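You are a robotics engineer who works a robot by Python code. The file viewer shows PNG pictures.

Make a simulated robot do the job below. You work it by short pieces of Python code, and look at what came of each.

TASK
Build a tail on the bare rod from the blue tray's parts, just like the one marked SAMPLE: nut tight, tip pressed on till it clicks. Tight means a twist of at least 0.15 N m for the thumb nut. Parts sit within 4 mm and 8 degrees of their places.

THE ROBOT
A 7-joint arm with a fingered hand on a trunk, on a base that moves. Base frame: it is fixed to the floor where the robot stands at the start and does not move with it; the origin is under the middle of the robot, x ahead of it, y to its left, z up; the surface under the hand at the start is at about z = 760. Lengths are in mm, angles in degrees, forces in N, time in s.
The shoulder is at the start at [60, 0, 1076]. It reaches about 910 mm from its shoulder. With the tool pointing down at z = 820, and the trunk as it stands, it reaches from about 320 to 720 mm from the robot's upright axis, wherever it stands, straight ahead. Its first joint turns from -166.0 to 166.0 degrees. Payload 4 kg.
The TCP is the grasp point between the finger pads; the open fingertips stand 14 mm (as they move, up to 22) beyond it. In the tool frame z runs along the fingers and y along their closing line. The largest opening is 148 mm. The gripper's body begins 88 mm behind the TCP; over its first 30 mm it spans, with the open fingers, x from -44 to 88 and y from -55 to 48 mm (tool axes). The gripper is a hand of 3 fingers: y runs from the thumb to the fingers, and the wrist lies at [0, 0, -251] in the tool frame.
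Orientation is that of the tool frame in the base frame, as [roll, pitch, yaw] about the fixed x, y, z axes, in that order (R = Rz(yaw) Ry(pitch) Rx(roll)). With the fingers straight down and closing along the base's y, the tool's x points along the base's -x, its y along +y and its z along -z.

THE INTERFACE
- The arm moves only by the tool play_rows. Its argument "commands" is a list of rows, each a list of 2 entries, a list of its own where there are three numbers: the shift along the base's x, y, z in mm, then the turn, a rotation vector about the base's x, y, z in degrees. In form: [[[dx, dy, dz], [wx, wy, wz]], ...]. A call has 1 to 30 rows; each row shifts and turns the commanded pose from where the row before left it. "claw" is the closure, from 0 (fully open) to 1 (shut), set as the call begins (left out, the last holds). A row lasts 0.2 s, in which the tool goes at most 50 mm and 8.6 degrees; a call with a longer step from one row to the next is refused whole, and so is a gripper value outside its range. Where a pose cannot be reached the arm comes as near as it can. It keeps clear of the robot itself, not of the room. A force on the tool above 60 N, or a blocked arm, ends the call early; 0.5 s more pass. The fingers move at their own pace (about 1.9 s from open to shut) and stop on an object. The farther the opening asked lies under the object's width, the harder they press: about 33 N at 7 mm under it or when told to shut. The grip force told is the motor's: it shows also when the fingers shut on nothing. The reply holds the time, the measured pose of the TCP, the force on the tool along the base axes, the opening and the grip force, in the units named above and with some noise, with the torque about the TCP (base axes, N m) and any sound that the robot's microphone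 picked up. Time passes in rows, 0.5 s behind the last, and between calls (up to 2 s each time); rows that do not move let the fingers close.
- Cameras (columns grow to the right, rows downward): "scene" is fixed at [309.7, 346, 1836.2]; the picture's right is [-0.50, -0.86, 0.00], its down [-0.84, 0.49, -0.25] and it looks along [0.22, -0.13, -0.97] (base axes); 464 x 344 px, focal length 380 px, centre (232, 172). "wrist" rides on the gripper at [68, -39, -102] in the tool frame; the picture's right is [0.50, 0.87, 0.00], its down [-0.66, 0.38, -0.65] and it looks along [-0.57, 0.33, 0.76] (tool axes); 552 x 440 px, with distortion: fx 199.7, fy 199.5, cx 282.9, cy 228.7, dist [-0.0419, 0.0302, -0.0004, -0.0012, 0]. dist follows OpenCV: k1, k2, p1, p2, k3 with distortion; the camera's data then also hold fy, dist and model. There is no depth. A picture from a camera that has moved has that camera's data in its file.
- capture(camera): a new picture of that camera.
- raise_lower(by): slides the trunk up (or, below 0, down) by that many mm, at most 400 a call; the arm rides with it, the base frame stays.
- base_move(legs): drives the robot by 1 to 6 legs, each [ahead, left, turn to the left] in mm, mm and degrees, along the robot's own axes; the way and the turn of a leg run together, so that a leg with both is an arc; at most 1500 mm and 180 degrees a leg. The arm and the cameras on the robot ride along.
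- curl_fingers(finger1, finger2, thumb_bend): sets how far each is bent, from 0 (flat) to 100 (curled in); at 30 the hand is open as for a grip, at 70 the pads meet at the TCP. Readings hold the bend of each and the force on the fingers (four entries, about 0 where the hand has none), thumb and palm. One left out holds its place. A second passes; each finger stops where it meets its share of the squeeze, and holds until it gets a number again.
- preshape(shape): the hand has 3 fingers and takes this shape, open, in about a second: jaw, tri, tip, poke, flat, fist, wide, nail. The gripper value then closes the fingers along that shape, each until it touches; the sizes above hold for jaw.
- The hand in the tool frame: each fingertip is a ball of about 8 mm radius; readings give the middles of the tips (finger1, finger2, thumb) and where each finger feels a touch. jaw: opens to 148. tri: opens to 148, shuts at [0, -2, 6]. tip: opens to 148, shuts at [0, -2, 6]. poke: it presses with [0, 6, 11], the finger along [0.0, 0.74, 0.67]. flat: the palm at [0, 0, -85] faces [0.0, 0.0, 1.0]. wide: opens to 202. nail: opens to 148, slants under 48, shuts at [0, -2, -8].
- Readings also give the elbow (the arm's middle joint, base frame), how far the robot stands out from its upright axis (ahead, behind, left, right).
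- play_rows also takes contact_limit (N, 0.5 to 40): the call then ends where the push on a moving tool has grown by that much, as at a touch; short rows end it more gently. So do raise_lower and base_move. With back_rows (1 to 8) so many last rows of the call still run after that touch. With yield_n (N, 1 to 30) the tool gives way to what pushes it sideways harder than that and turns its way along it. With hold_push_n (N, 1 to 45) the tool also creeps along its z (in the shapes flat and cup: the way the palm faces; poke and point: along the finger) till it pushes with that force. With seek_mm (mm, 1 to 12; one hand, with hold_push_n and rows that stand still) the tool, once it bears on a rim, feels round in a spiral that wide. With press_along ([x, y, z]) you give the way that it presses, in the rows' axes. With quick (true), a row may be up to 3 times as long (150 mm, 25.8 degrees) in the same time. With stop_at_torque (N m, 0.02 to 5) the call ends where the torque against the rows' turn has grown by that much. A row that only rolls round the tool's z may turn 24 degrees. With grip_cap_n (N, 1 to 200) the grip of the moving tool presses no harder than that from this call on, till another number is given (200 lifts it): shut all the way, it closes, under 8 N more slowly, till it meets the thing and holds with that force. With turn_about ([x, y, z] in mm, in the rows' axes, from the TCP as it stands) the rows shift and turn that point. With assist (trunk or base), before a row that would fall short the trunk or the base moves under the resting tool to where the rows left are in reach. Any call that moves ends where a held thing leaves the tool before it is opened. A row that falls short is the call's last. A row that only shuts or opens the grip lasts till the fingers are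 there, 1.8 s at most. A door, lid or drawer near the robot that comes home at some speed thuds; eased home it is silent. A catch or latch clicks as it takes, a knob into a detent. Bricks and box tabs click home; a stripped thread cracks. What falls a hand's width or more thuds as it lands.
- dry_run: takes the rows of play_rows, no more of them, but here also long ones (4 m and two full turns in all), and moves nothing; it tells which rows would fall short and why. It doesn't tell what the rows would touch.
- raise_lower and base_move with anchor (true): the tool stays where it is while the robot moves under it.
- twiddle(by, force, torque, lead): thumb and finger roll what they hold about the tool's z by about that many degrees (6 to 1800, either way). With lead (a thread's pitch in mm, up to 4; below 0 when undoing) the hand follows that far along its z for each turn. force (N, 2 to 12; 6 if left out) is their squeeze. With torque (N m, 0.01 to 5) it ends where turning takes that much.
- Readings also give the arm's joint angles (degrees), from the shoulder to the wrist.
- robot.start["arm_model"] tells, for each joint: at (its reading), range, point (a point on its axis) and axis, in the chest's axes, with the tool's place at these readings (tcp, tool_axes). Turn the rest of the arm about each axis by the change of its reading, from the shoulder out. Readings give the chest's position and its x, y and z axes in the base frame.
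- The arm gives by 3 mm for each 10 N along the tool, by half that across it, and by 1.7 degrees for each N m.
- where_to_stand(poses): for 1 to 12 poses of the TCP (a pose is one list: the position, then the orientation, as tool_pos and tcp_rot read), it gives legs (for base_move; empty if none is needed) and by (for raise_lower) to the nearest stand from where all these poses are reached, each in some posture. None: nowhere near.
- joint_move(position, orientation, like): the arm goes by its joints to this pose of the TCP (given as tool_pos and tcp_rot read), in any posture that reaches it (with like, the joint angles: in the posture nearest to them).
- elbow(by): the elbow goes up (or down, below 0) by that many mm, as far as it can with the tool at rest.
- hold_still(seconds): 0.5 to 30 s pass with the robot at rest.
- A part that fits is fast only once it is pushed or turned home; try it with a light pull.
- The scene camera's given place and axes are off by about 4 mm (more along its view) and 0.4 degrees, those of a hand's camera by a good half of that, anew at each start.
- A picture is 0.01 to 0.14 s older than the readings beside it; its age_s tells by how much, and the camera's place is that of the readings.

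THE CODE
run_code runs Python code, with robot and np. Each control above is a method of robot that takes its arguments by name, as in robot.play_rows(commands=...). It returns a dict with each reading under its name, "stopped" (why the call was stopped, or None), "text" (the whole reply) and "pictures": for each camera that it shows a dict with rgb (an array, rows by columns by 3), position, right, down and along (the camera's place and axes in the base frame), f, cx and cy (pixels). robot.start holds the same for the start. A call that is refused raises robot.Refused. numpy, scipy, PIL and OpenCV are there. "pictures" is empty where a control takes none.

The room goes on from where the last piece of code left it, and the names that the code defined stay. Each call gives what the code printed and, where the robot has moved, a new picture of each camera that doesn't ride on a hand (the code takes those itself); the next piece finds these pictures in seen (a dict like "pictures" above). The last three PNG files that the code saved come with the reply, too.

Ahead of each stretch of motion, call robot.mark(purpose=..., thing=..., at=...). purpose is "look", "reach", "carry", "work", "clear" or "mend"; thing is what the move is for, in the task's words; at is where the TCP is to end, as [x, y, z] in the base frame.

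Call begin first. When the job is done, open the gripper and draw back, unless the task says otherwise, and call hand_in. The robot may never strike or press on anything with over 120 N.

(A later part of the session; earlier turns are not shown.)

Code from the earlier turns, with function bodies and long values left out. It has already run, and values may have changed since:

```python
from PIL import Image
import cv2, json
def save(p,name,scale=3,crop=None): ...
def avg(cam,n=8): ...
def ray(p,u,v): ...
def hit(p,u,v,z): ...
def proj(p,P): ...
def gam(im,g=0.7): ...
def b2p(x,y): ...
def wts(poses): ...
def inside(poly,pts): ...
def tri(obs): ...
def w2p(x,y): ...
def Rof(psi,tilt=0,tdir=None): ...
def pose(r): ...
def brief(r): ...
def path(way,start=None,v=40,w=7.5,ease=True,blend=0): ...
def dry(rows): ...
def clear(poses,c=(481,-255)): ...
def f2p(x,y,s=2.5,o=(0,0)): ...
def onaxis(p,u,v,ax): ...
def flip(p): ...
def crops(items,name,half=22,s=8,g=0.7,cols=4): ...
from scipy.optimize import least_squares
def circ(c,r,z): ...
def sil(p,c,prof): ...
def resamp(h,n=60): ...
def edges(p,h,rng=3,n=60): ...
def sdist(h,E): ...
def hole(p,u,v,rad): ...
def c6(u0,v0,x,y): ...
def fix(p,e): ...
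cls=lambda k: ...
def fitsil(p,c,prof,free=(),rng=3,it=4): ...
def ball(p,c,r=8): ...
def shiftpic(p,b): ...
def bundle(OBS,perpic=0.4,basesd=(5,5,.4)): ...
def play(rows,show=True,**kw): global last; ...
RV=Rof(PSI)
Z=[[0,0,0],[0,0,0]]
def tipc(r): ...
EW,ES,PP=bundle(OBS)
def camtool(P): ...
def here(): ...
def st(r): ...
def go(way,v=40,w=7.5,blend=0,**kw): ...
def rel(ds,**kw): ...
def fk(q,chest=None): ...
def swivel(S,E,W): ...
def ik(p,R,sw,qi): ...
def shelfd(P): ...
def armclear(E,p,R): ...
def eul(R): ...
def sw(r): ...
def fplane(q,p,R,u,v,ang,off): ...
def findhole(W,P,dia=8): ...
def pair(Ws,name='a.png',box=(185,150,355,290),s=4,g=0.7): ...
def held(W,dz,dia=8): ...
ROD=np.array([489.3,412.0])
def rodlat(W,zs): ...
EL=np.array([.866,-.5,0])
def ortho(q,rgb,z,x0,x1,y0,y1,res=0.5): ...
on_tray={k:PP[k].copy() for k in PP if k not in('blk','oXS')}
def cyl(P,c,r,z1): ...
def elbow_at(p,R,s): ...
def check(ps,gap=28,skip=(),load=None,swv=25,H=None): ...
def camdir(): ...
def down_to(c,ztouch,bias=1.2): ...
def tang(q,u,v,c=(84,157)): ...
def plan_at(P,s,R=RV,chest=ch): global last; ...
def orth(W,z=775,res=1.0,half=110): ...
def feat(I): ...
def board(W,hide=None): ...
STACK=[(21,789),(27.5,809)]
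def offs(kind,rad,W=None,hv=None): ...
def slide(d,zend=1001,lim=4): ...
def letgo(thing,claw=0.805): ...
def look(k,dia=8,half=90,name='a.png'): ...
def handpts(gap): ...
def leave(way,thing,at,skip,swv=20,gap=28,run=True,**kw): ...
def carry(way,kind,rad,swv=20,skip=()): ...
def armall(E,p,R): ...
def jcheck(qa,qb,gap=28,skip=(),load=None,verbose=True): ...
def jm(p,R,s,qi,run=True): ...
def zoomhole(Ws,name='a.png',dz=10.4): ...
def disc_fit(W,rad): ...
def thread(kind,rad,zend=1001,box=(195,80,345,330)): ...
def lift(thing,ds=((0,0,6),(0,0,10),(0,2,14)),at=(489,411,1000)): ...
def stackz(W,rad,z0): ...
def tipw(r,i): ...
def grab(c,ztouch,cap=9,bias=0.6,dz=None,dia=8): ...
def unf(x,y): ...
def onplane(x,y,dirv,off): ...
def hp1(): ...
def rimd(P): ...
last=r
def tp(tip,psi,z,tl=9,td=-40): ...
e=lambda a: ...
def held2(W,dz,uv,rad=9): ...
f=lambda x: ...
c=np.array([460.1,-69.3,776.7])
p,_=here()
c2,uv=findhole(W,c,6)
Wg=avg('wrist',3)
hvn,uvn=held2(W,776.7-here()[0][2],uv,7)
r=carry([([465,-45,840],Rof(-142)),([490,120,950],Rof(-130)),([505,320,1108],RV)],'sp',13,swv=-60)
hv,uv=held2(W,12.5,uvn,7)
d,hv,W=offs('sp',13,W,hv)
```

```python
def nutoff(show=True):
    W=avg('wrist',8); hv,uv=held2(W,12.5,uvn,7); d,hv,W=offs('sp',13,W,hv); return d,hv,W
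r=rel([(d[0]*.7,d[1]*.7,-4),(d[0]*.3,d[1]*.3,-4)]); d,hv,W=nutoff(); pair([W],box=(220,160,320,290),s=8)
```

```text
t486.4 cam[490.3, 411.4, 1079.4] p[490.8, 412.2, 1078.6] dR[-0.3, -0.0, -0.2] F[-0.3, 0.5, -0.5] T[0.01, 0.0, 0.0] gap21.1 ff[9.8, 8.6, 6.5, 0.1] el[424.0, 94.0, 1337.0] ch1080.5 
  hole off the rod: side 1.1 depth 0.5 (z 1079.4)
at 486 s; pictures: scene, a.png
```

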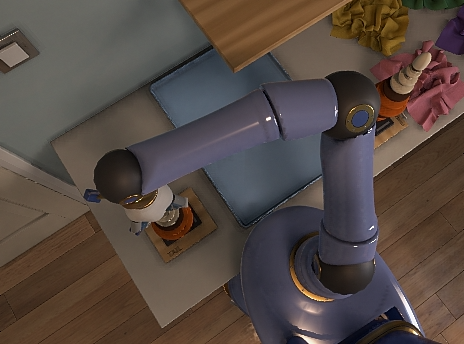

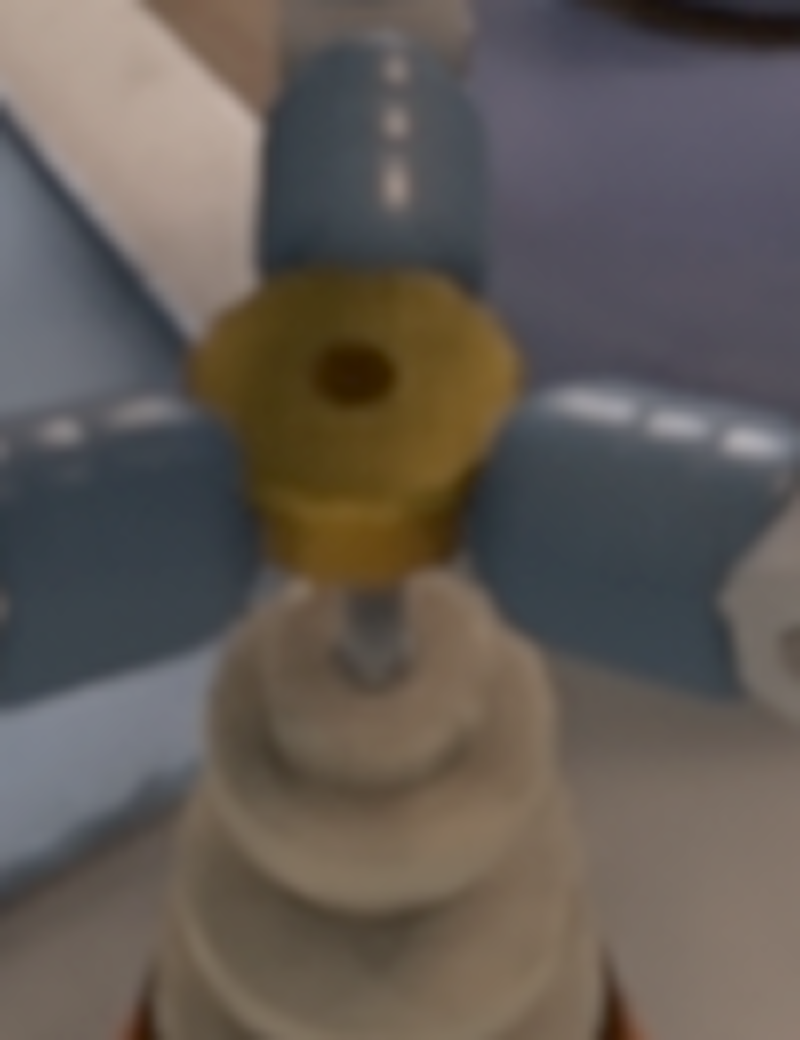

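```python
r=rel([(d[0],d[1],-2)]+[(0,0,-2)]*12,contact_limit=2.5,yield_n=1.5); print(r['text'].split('\n')[-1] if 'sound' in r else '', [k for k in r if k not in last or 'sound' in k]); d,hv,W=nutoff(); pair([W],box=(220,160,320,290),s=8)
```

```text
t489.4 cam[488.0, 411.1, 1055.5] p[488.7, 411.4, 1056.7] dR[-0.2, -0.0, -0.2] F[-1.0, -0.9, -1.3] T[0.01, 0.01, 0.02] gap21.9 ff[6.2, 6.2, 4.4, 0.1] el[424.0, 94.0, 1332.0] ch1080.4 stopped in row 13: the force on the tool changed by as much as was asked; the commanded pose now lies on the row's line, as far along as the tool got
 []
  hole off the rod: side 0.6 depth 2.5 (z 1055.5)
at 489 s; pictures: scene, a.png
```

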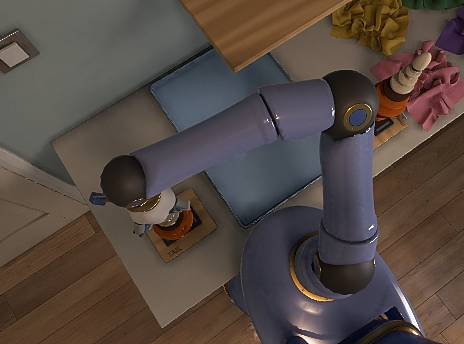

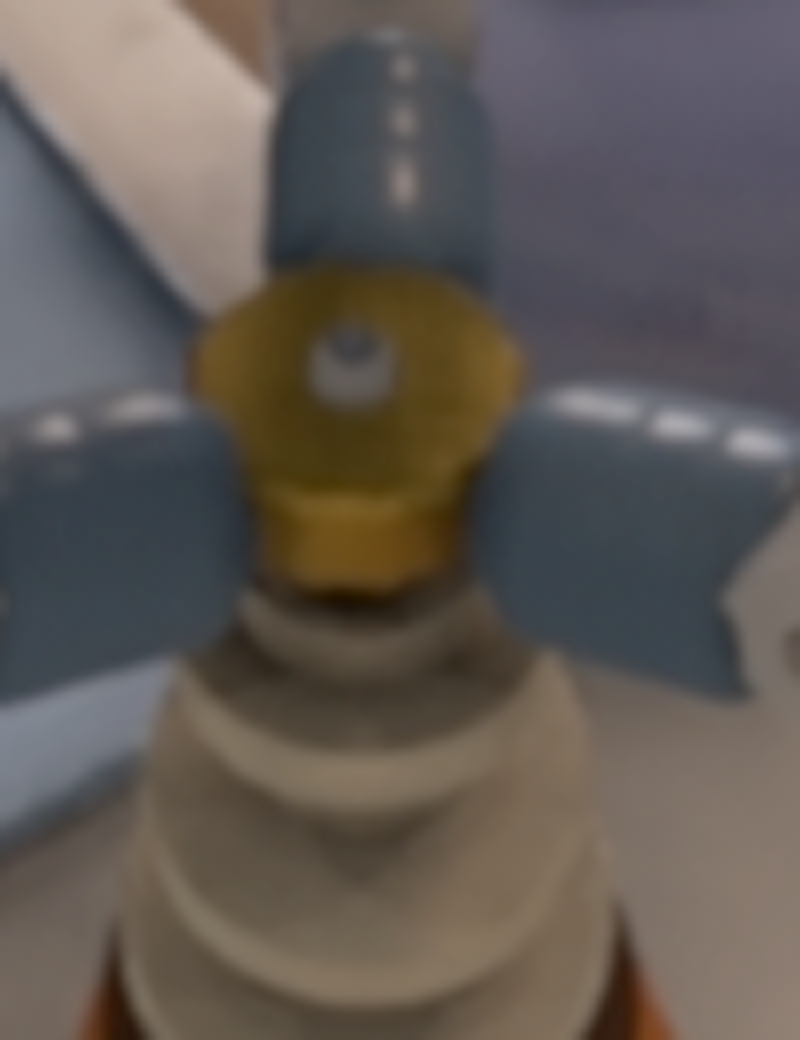

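```python
Wn1=W
robot.mark(purpose='work',thing='thumb nut (screw it tight)',at=[488,411,1052])
r=robot.twiddle(by=720,force=6,torque=0.22,lead=1.0); last=r; print(r['text'])
W=avg('wrist',8); print(here()[0]); pair([Wn1,W],box=(220,160,320,290),s=7)
```

```text
t: 536.9
tool_pos: [492.1, 411.3, 1053.2]
tcp_rot: [-179.8, 1.2, 29.0]
ft_force: [-0.1, 0.3, -0.7]
mean force: [0.03, -0.07, -0.42]
wrist_torque: [-0.02, -0.03, 0.0]
finger_gap: 31.1
gripper_force: 0.0
shape: nail
bend: [66.0, 66.0, 55.0]
finger forces: [0.0, 0.1, 0.0, 0.2, 0.0, 0.1]
fingertips: [[20.7, 12.2, -7.9], [-19.6, 11.8, -7.8], [-0.5, -23.8, -8.0]]
joint angles: [-10.0, 8.6, 35.0, 108.2, -4.8, 65.9, 107.7]
elbow: [283.7, 190.0, 1406.8]
trunk travel left (down, up): [-515.0, 75.0]
robot x, y, heading: [145.7, 156.1, 0.1]
stands out: [419.0, 323.0, 352.0, 295.0]
chest position: [148.7, 154.7, 1080.7]
chest axes: [[1.0, -0.0006, 0.0], [0.0006, 1.0, -0.0001], [0.0, 0.0001, 1.0]]
fingers rolled: 720.0
strokes: 5
[ 491.2685428   410.22220702 1053.47086371]
at 537 s; pictures: scene, a.png
```

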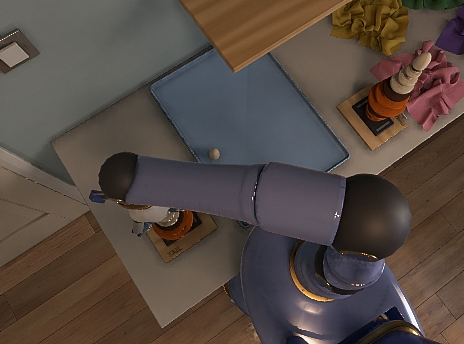

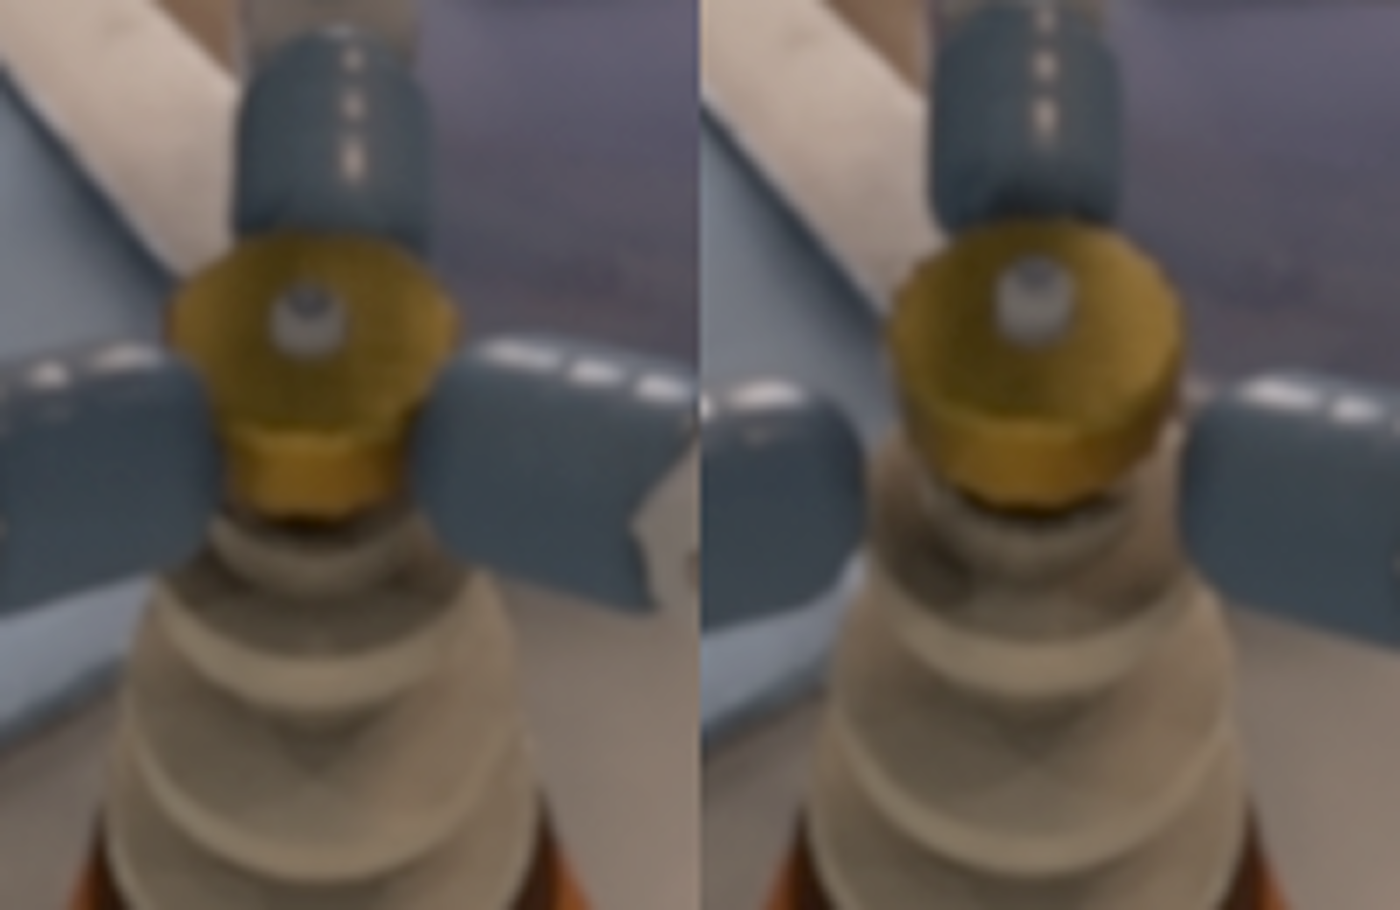

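```python
Wn2=W
r=robot.twiddle(by=1440,force=6,torque=0.22,lead=1.0); last=r; print(r['text'])
W=avg('wrist',8); print(here()[0]); pair([Wn2,W],box=(220,160,320,290),s=7)
```

```text
t: 624.3
tool_pos: [488.7, 411.4, 1048.3]
tcp_rot: [-179.4, 0.9, -2.1]
ft_force: [-0.3, -1.5, 0.7]
mean force: [-0.09, 0.33, 0.17]
wrist_torque: [0.01, 0.01, -0.03]
finger_gap: 31.5
gripper_force: 0.0
shape: nail
bend: [67.0, 67.0, 55.0]
finger forces: [0.0, 0.0, 0.1, 0.1, 0.1, 0.1]
fingertips: [[19.9, 12.0, -8.3], [-19.6, 11.8, -7.8], [-0.5, -23.8, -8.0]]
joint angles: [-28.8, 6.8, 13.9, 110.0, -0.7, 63.5, 135.0]
elbow: [271.0, 201.2, 1407.9]
trunk travel left (down, up): [-515.0, 75.0]
robot x, y, heading: [145.7, 156.1, 0.1]
stands out: [438.0, 323.0, 330.0, 295.0]
chest position: [148.7, 154.7, 1080.7]
chest axes: [[1.0, -0.0006, 0.0], [0.0006, 1.0, -0.0001], [0.0, 0.0001, 1.0]]
fingers rolled: 1111.0
strokes: 9
stopped: the twist at the wrist rose to the torque asked for
[ 488.98535547  410.74616621 1046.27877512]
at 624 s; pictures: scene, a.png
```

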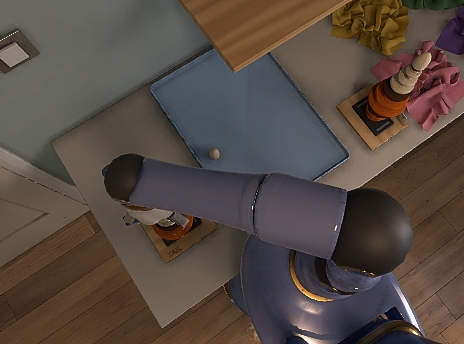

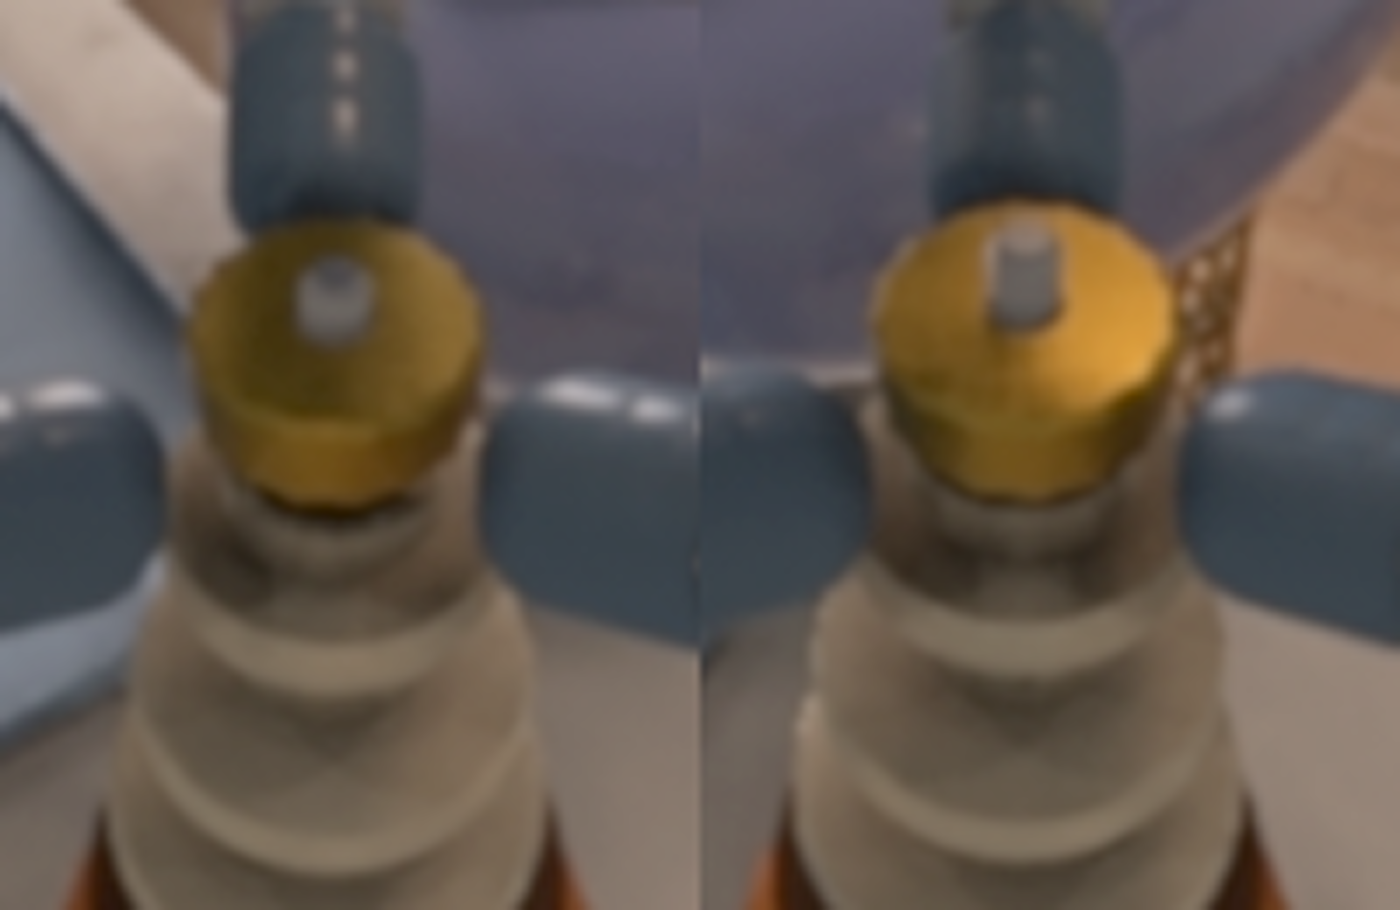

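```python
Wn3=W
r=play([[[0,0,2.0],[0,0,0]],Z,Z],claw=1.0,grip_cap_n=16); print(r['touch'],r['wrist_torque'])
Wa=avg('wrist',8); y0=r['tcp_rot'][2]
r=play([[[0,0,0],[0,0,-1.0]]]*24,stop_at_torque=0.19); print(r['text']); print('turned',r['tcp_rot'][2]-y0)
Wb=avg('wrist',8); pair([Wa,Wb],box=(220,160,320,290),s=7)
```

```text
t625.5 cam[489.2, 410.4, 1048.6] p[489.8, 412.1, 1048.3] dR[0.3, 0.9, -32.2] F[0.0, -0.4, -0.1] T[0.0, -0.05, 0.0] gap22.0 ff[6.9, 5.6, 5.6, 0.0] el[266.0, 198.0, 1412.0] ch1080.6 mean force: [-0.25, -0.22, 0.45]
[[12.1, 6.2, -7.9], [-9.6, 6.2, -9.1], [1.0, -13.2, -9.0]] [0.0, -0.05, 0.0]
t629.6 cam[488.9, 410.7, 1048.1] p[487.9, 413.3, 1048.2] dR[0.5, 0.7, -41.6] F[-1.2, -0.7, -0.3] T[0.0, -0.03, 0.17] gap20.6 ff[15.5, 11.0, 12.7, 0.0] el[268.0, 198.0, 1408.0] ch1080.7 stopped in row 11: the torque grew by the amount asked; the commanded pose is now the measured one
t: 629.6
tool_pos: [487.9, 413.3, 1048.2]
tcp_rot: [-179.2, 0.6, -11.6]
ft_force: [-1.2, -0.7, -0.3]
wrist_torque: [0.0, -0.03, 0.17]
finger_gap: 20.6
gripper_force: 15.8
shape: nail
bend: [70.0, 71.0, 57.0]
finger forces: [15.5, 11.0, 0.0, 0.1, 12.7, 0.0]
fingertips: [[16.8, 8.9, -9.4], [-14.2, 8.8, -9.5], [-0.1, -18.4, -8.9]]
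touch: [[12.0, 6.7, -8.8], [-8.8, 7.8, -8.6], [0.7, -12.6, -8.4]]
joint angles: [-29.5, 6.6, 13.3, 110.1, -0.7, 63.4, 144.6]
elbow: [267.7, 198.5, 1408.1]
joints allow a turn about the tool's z of: [30.0, -320.0]
trunk travel left (down, up): [-515.0, 75.0]
robot x, y, heading: [145.7, 156.1, 0.1]
stands out: [443.0, 323.0, 328.0, 295.0]
chest position: [148.7, 154.7, 1080.7]
chest axes: [[1.0, -0.0008, 0.0001], [0.0008, 1.0, -0.0002], [-0.0001, 0.0002, 1.0]]
stopped in row 11: the torque grew by the amount asked; the commanded pose is now the measured one
turned -9.5
at 630 s; pictures: scene, a.png
```

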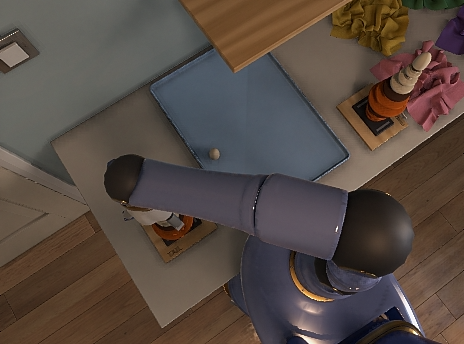

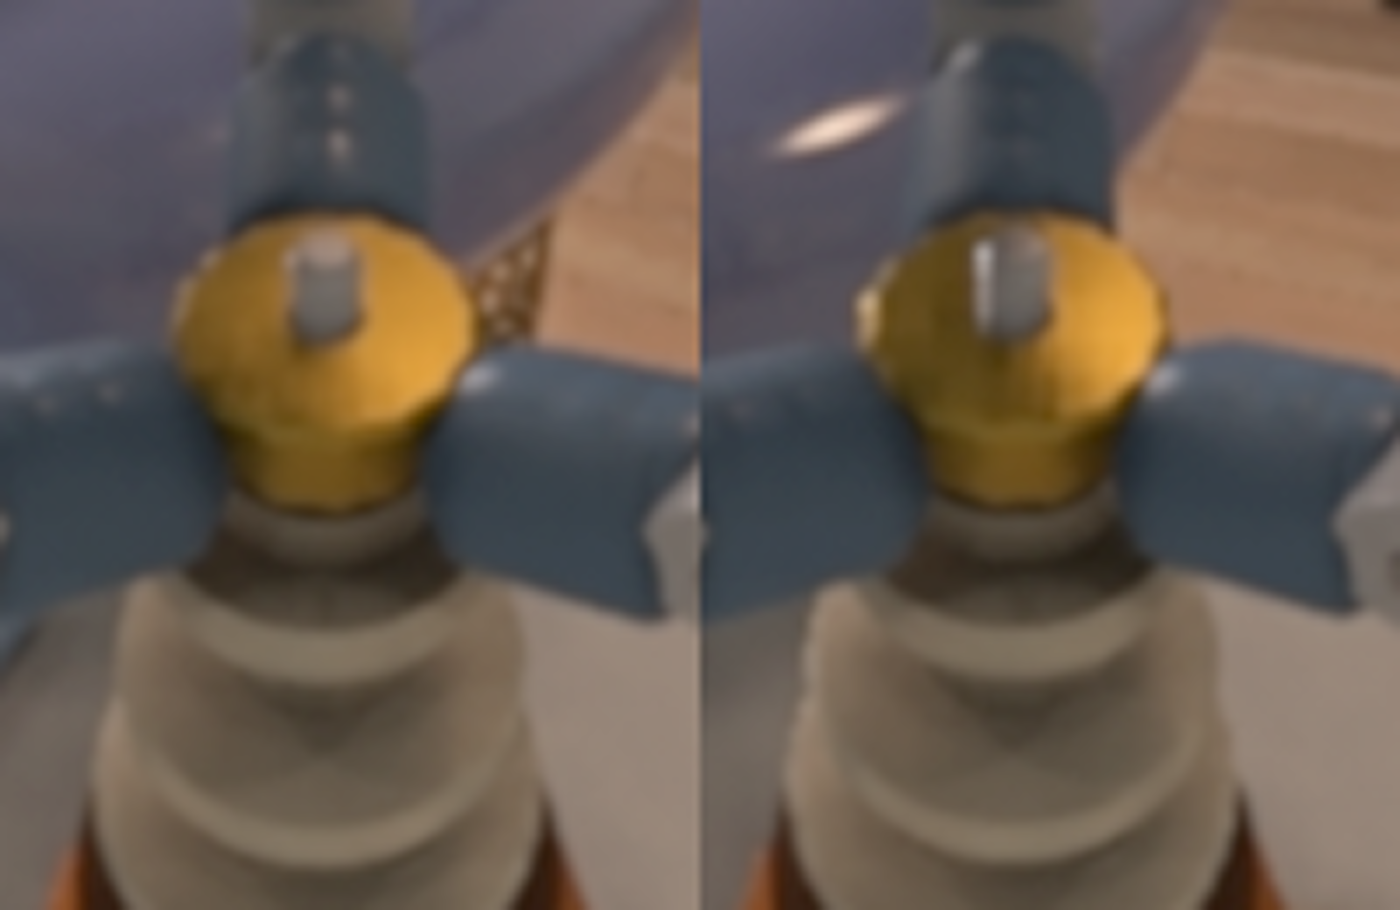

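```python
y0=r['tcp_rot'][2]
r=play([[[0,0,0],[0,0,-0.7]]]*14,stop_at_torque=0.07); print('turned',r['tcp_rot'][2]-y0,r['wrist_torque'],r['stopped'],r['fingertips'],r['touch'],[l for l in r['text'].split('\n') if 'sound' in l or 'heard' in l])
Wc=avg('wrist',8); pair([Wb,Wc],box=(220,160,320,290),s=7)
```

```text
t633.4 cam[489.6, 411.4, 1047.3] p[490.7, 412.7, 1048.8] dR[0.4, 0.9, -51.2] F[2.6, -1.1, -0.1] T[0.02, 0.06, 0.22] gap20.9 ff[14.6, 14.6, 9.5, 0.0] el[266.0, 201.0, 1410.0] ch1080.7 
turned -9.6 [0.02, 0.06, 0.22] None [[15.1, 8.6, -10.2], [-15.3, 10.1, -9.0], [-0.1, -18.4, -8.9]] [[10.1, 7.7, -10.0], [-10.8, 7.8, -9.5], [-0.5, -12.1, -9.1]] []
at 633 s; pictures: scene, a.png
```

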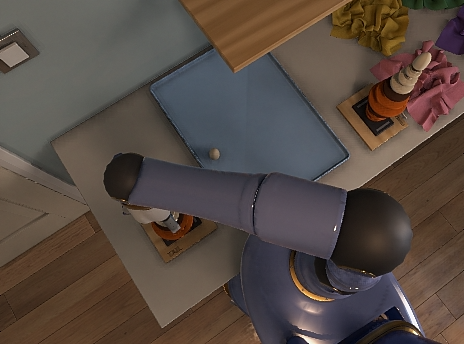

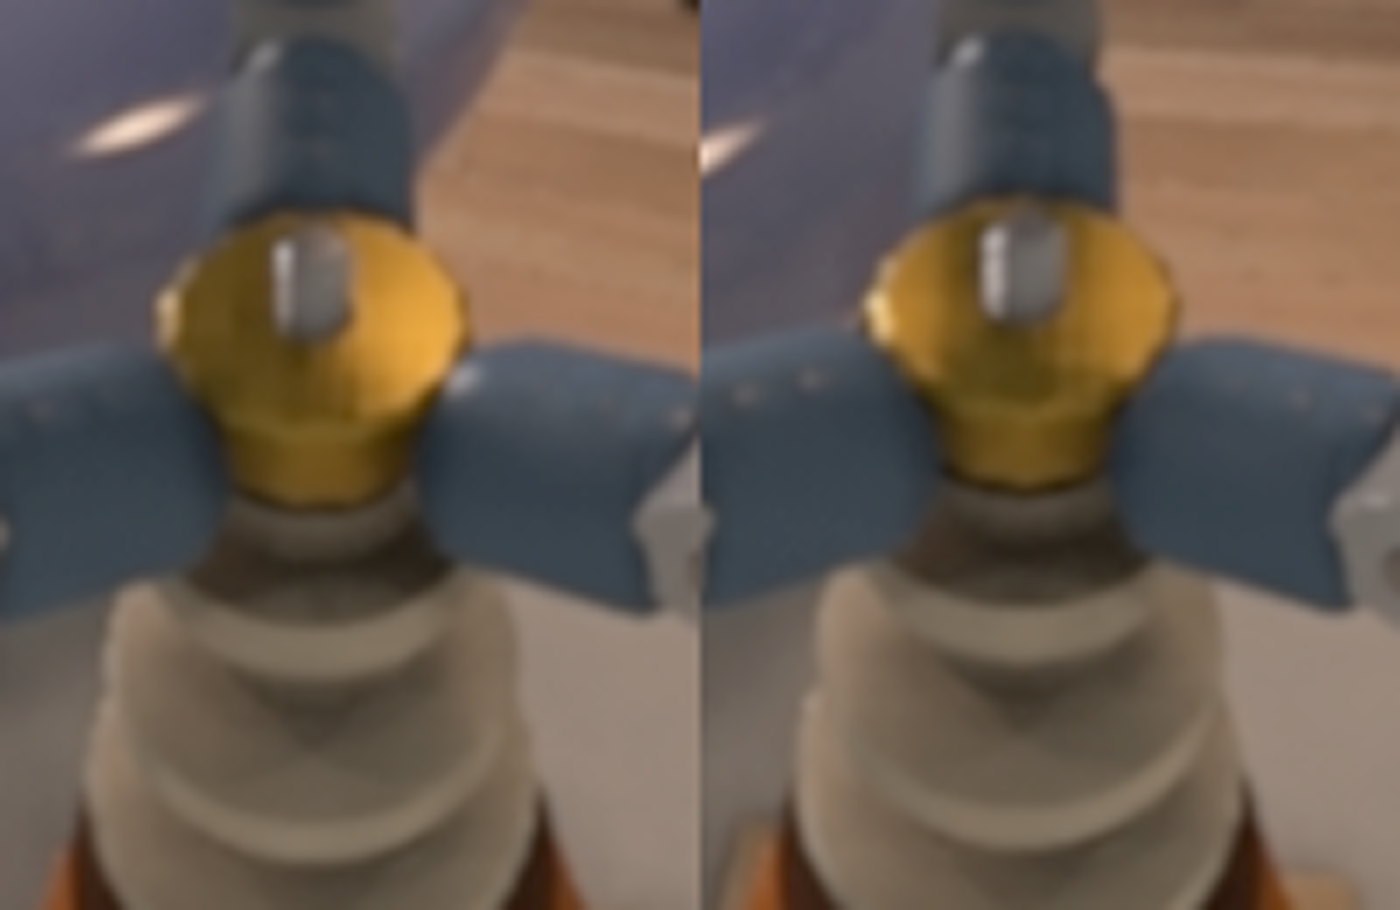

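```python
W=letgo('thumb nut',claw=0.72); STACK.append((13,1064)); Wn4=avg('wrist',8)
pics={}
def walk(n,o,dep=0):
    if isinstance(o,dict) and 'rgb' in o and 'dist' in o: pics[n]=o
    elif dep<2 and isinstance(o,dict):
        for k,v in list(o.items())[:50]: walk(f'{n}[{k}]',v,dep+1)
    elif dep<2 and isinstance(o,(list,tuple)) and len(o)<50:
        for k,v in enumerate(o): walk(f'{n}[{k}]',v,dep+1)
for n,o in list(globals().items()):
    if n not in('pics',) and not n.startswith('_'): walk(n,o)
best=[];seen_=set()
for nm,T in(('egg',np.array([614,222,790.])),('samp',np.array([482,-245,1090.]))):
  for n,P_ in pics.items():
    d=T-P_['position']; z=d@P_['along']; key=(nm,)+tuple(np.round(P_['position']))
    if z<30 or key in seen_: continue
    u,v=proj(fix(P_,EW),T)[0]
    if 15<u<537 and 15<v<425: seen_.add(key); best.append((nm,n,round(np.linalg.norm(d)),round(np.degrees(np.arccos(-d[2]/np.linalg.norm(d)))),round(u),round(v)))
for b in sorted(best,key=lambda b:(b[0],b[2])): print(b)
```

```text
t634.9 cam[489.3, 410.9, 1048.2] p[488.9, 411.6, 1049.7] dR[0.5, 0.9, -51.5] F[0.2, 0.1, 0.2] T[0.0, 0.02, -0.02] gap40.3 ff[0.0, 0.1, 0.0, 0.0] el[267.0, 199.0, 1412.0] ch1080.7 mean force: [0.82, -0.33, -0.02]
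('egg', 'W32', 151, 53, 153, 235)
('egg', 'W20', 152, 48, 202, 238)
('egg', 'W21', 153, 49, 214, 245)
('egg', 'W28', 155, 51, 175, 238)
('egg', 'W29', 159, 49, 181, 234)
('egg', 'W14', 199, 64, 119, 279)
('egg', 'W15', 200, 64, 119, 281)
('egg', 'W13', 209, 59, 134, 260)
('egg', 'W16', 217, 58, 169, 267)
('egg', 'W12', 224, 54, 174, 252)
('egg', 'q12', 224, 54, 178, 252)
('egg', 'W26', 275, 64, 30, 239)
('egg', 'W', 413, 30, 449, 35)
('egg', 'W19', 413, 41, 398, 189)
('egg', 'Wc', 413, 30, 449, 36)
('egg', 'Wr', 414, 41, 398, 191)
('egg', 'W24', 416, 40, 394, 190)
('egg', 'Wb', 421, 31, 441, 74)
('egg', 'Wn3', 425, 33, 433, 104)
('egg', 'Wl', 426, 39, 394, 186)
('egg', 'Wa', 427, 33, 432, 104)
('egg', 'W11', 435, 39, 392, 184)
('egg', 'Wst', 435, 38, 390, 182)
('egg', 'Wn2', 452, 36, 388, 174)
('egg', 'W10', 454, 37, 387, 177)
('egg', 'Wn1', 456, 36, 386, 175)
('egg', 'W34', 462, 36, 384, 176)
('egg', 'W18', 463, 36, 384, 175)
('egg', 'W45', 463, 36, 383, 176)
('egg', 'W23', 475, 35, 381, 171)
('egg', 'W0', 476, 34, 380, 171)
('egg', 'W9', 484, 34, 378, 169)
('egg', 'Wb3', 487, 34, 377, 168)
('egg', 'W42', 487, 34, 379, 168)
('egg', 'Wb2', 490, 34, 379, 168)
('egg', 'W35', 491, 34, 378, 168)
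('egg', 'W22', 493, 34, 378, 166)
('egg', 'W27', 494, 33, 378, 166)
('egg', 'W33', 494, 33, 378, 168)
('egg', 'it[1][0]', 500, 33, 376, 165)
('egg', 'q8', 502, 33, 377, 164)
('egg', 'it[0][0]', 505, 28, 373, 141)
('egg', 'q7', 507, 28, 374, 141)
('egg', 'W17', 507, 32, 375, 164)
('egg', 'w0', 631, 60, 342, 291)
('samp', 'W1', 326, 119, 239, 359)
('samp', 'W2', 451, 111, 159, 333)
('samp', 'it[0][0]', 696, 78, 405, 368)
('samp', 'q7', 699, 78, 406, 367)
('samp', 'Wn2', 728, 85, 421, 413)
('samp', 'W10', 729, 85, 420, 417)
('samp', 'W18', 729, 84, 417, 410)
('samp', 'Wn1', 729, 85, 419, 413)
('samp', 'W34', 730, 84, 416, 411)
('samp', 'W45', 730, 84, 418, 412)
('samp', 'W0', 731, 83, 411, 399)
('samp', 'Wb3', 731, 82, 409, 393)
('samp', 'W9', 732, 82, 410, 395)
('samp', 'W23', 732, 83, 412, 399)
('samp', 'W27', 733, 81, 409, 388)
('samp', 'W42', 733, 82, 408, 392)
('samp', 'it[1][0]', 734, 80, 407, 385)
('samp', 'Wb2', 734, 82, 411, 393)
('samp', 'W22', 735, 81, 409, 388)
('samp', 'q8', 736, 80, 407, 384)
('samp', 'W33', 736, 81, 408, 389)
('samp', 'W35', 736, 82, 409, 391)
('samp', 'W17', 737, 80, 407, 382)
at 635 s; pictures: scene
```

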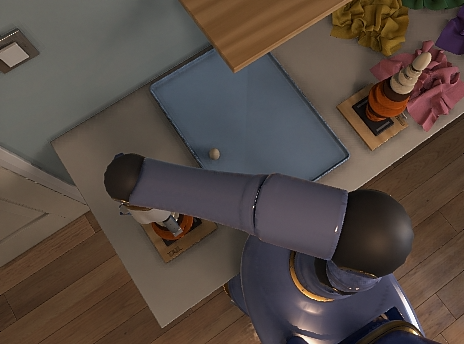

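```python
def rect(P_,T,half=45,s=5,g=.7):
    """virtual view looking at T, vertical up; mm scale at T"""
    q=fix(P_,EW); d=np.array(T,float)-q['position']; d/=np.linalg.norm(d); ex=np.cross(d,[0,0,1]); ex/=np.linalg.norm(ex); ey=np.cross(ex,d)
    a=np.arange(-half,half,1/s); X,Y=np.meshgrid(a,a); uv=proj(q,np.array(T)+X.reshape(-1,1)*ex-Y.reshape(-1,1)*ey).astype(np.float32)
    return cv2.remap(gam(P_['rgb'],g),uv[:,0].reshape(X.shape),uv[:,1].reshape(X.shape),cv2.INTER_CUBIC)
T=[614,222,790]
ims=[rect(pics[n],T) for n in('W32','W20','W28','W14','W13','W16')]+[rect(pics['W1'],[482,-245,1085]),rect(pics['W2'],[482,-245,1085])]
Image.fromarray(np.vstack([np.hstack(ims[:4]),np.hstack(ims[4:])])).save('a.png')
```

```text
at 635 s; pictures: a.png
```

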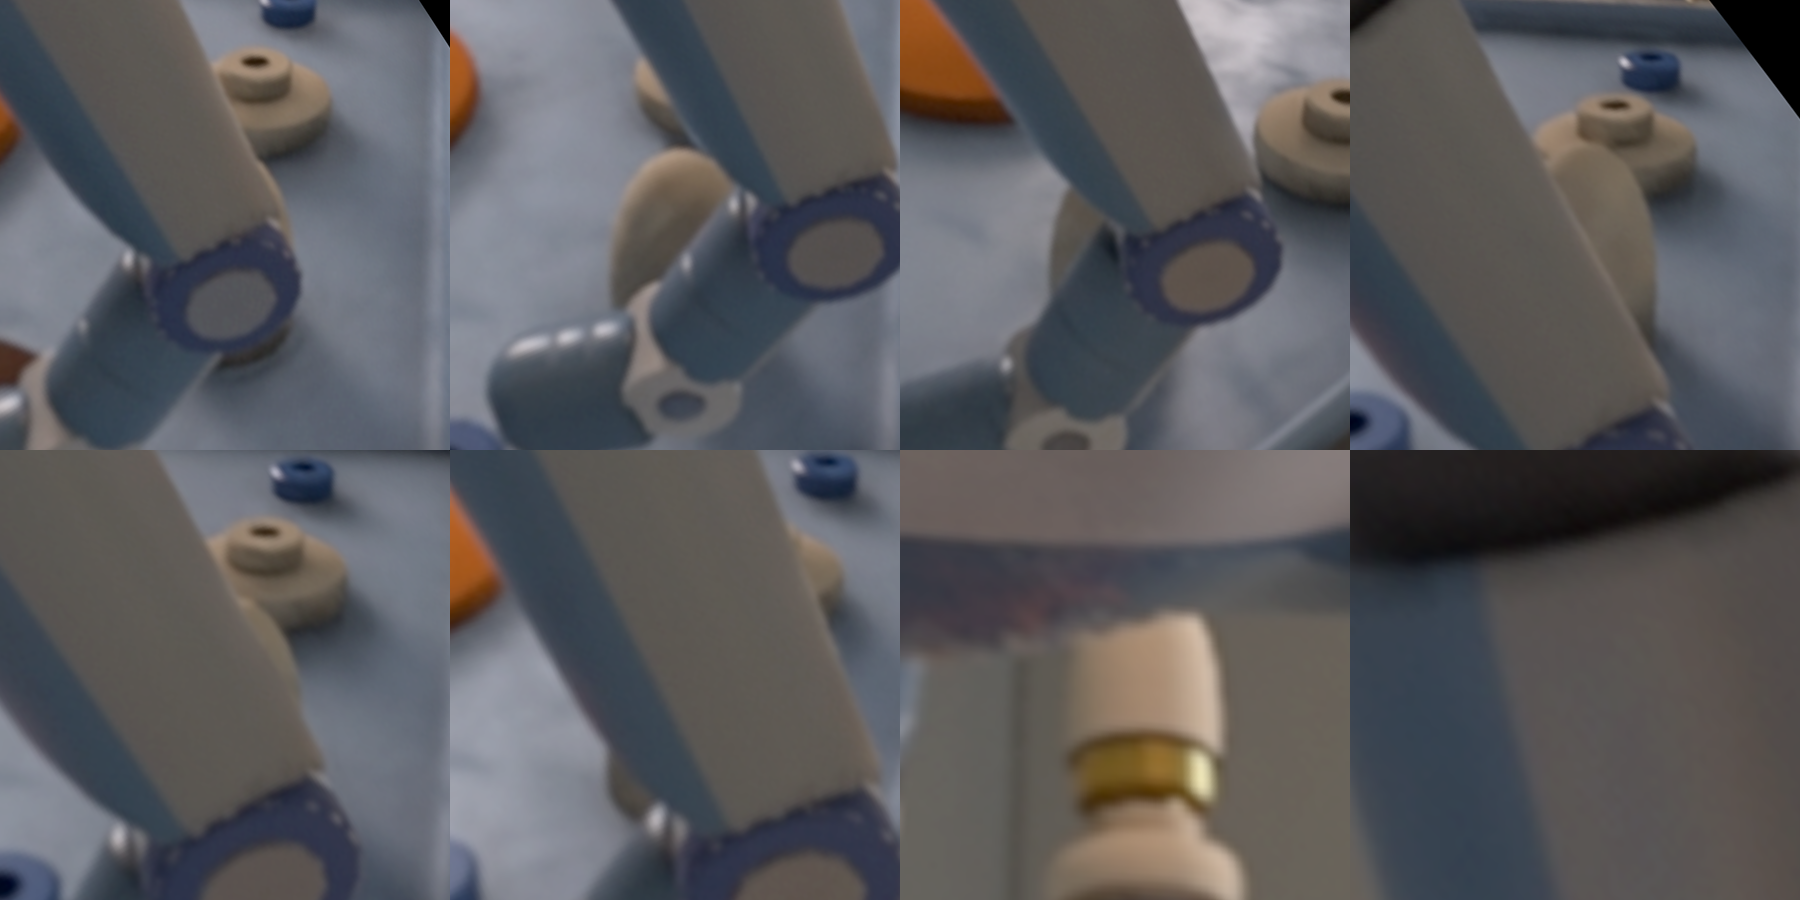

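```python
Re=Rof(-90)
way=[([540,335,1100],Rof(-150)),([600,240,930],Rof(-105)),([613,222,860],Re),([613,222,835],Re)]
p,R=here(); rows,ps=path([(np.array([p[0],p[1],1106]),R)]+way,start=(p,R),blend=.6); dry(rows)
print(check(ps,gap=40,swv=0),check(ps,gap=40,swv=-30))
leave(way,'tip',[613,222,764],skip=(),swv=0,gap=40); print(last['joint angles'])
W=avg('wrist',6); Image.fromarray(cv2.resize(gam(flip(W),.7),None,fx=2,fy=2,interpolation=cv2.INTER_CUBIC)).save('w.png')
```

```text
DRY every row is in reach
fingertips at the last pose, as now bent (base frame): [[637.0, 238.0, 844.0], [613.0, 195.0, 844.0], [588.0, 237.0, 844.0]]
{'rod': 15, 'egg': 16} {'rod': 15, 'egg': 16}
15 {'rod': 15, 'egg': 16}
t638.4 cam[611.6, 220.9, 835.4] p[611.6, 221.1, 836.1] dR[0.2, 0.0, 29.9] F[-0.8, 1.1, 0.3] T[0.0, 0.03, 0.01] gap40.3 ff[0.1, 0.0, 0.0, 0.1] el[419.0, 175.0, 1346.0] ch1080.7 
swivel -3 shelf 49.0
[-3.9, 32.5, 6.2, 116.5, -6.1, 31.4, 44.4]
at 638 s; pictures: scene, w.png
```

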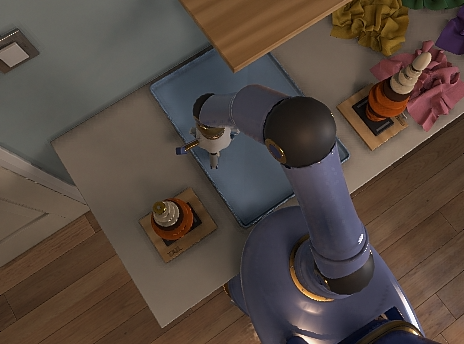

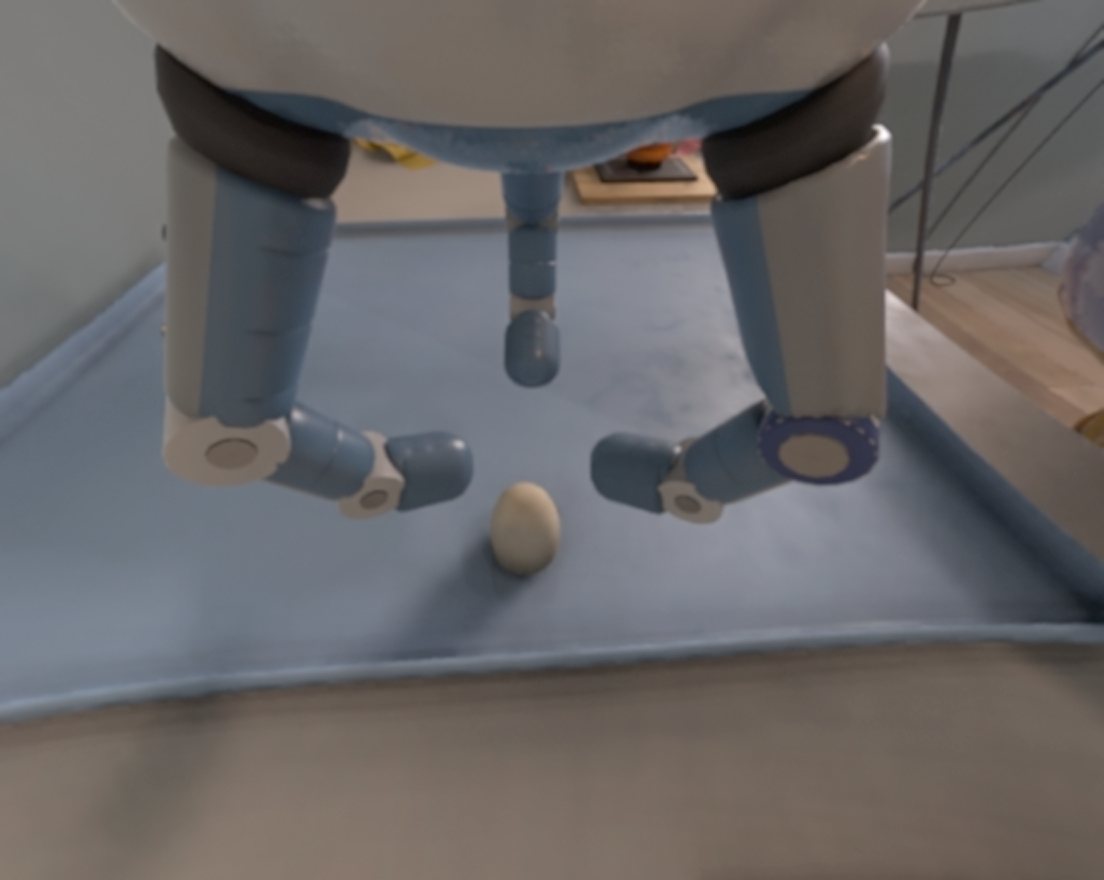

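```python
q=fix(W,EW); We0=W
for x,y in[(300,668),(525,652),(750,633)]: print('left wall inner top',hit(q,*unf(x,y),778).round(1))
def eggprof(a,h,z0): 
    t=np.linspace(0,1,14); t=np.sin(t*np.pi/2*0.985); return [(a*np.sqrt(1-s*s),z0+h*s) for s in t]
f=lambda x:sil(q,x[:2],eggprof(x[2],x[3],764.7)); x=np.array([613,221,15,50.])
for rng in(4,2,1.5):
    E_=edges(W,f(x),rng,90); s_=least_squares(lambda x:sdist(f(x),E_),x,loss='cauchy',f_scale=.3); x=s_.x
print(x.round(1),np.std(s_.fun).round(2)); xe=x; u,v=f(x).mean(0); crops([(W,u,v,f(x))],'a.png',half=35,s=12,cols=1)
```

```text
left wall inner top [691.7 275.5 778. ]
left wall inner top [613.3 270.4 778. ]
left wall inner top [530.9 264.6 778. ]
[614.2 221.5  15.9  41.3] 0.47
at 638 s; pictures: a.png
```

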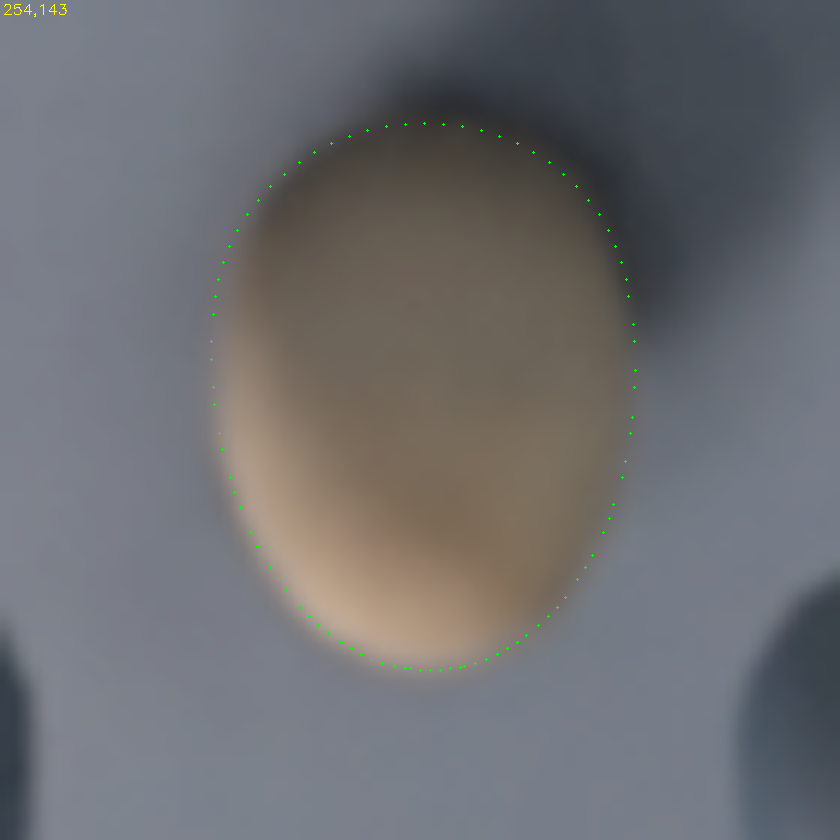

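```python
p,_=here(); d=np.r_[xe[:2]+[0,0.8],0]-p
r=rel([(d[0]*.3,d[1]*.3,-8),(d[0]*.7,d[1]*.7,-16),(0,0,-16),(0,0,-10)])
W=avg('wrist',6); q=fix(W,EW); We1=W
def eggfit(W,x0,free=True):
    q=fix(W,EW); f=lambda x:sil(q,x[:2],eggprof(x[2],x[3],764.7)); x=np.array(x0,float)
    for rng in(4,2,1.5):
        E_=edges(W,f(x),rng,90); s_=least_squares(lambda x:sdist(f(x),E_),x,loss='cauchy',f_scale=.3); x=s_.x
    return x,f(x)
x,O=eggfit(W,xe); print(x.round(1)); u,v=O.mean(0); crops([(W,u,v,O)],'a.png',half=55,s=8,cols=1)
```

```text
t639.6 cam[616.4, 224.0, 786.6] p[615.8, 224.6, 787.2] dR[0.1, -0.1, 29.9] F[0.5, 0.0, 0.8] T[0.02, 0.0, 0.03] gap40.3 ff[0.0, 0.0, 0.0, 0.1] el[451.0, 180.0, 1316.0] ch1080.7 
[614.8 220.5  16.3  41.9]
at 640 s; pictures: scene, a.png
```

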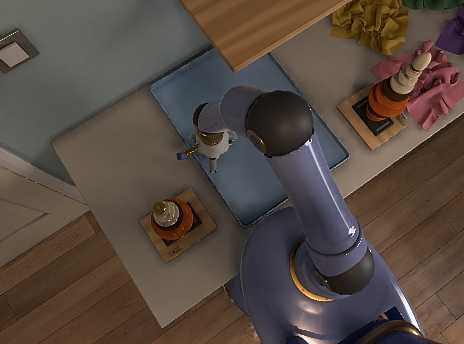

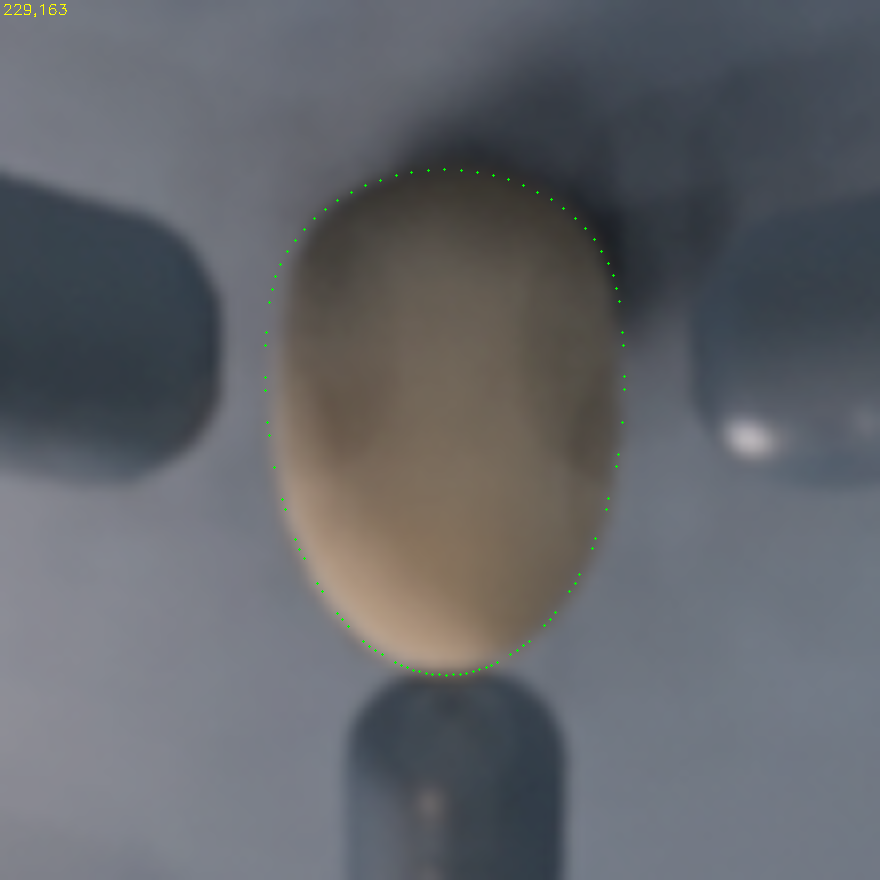

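```python
r=rel([(-0.2,-0.4,-5),(0,0,-5),(0,0,-5)]+[(0,0,-3)]*5,contact_limit=2.5); print(r.get('touch')); z=here()[0][2]
assert r['stopped'] and abs(z-763.5)<3.5
Wg=avg('wrist',4); x,O=eggfit(Wg,xe); print(x.round(1),(x[:2]-here()[0][:2]).round(1)); pair([Wg],box=(185,130,355,290),s=6)
```

```text
t641.5 cam[613.4, 223.4, 763.8] p[614.7, 225.1, 762.7] dR[0.0, -0.0, 29.9] F[-0.1, 0.2, 1.0] T[-0.05, 0.0, 0.0] gap40.8 ff[0.1, 1.2, 0.2, 0.0] el[464.0, 184.0, 1300.0] ch1080.7 stopped in row 7: the force on the tool changed by as much as was asked; the commanded pose now lies on the row's line, as far along as the tool got
[None, [-20.8, 11.0, -0.2], None]
[613.9 221.1  15.4  43.5] [ 0.5 -2.3]
at 641 s; pictures: scene, a.png
```

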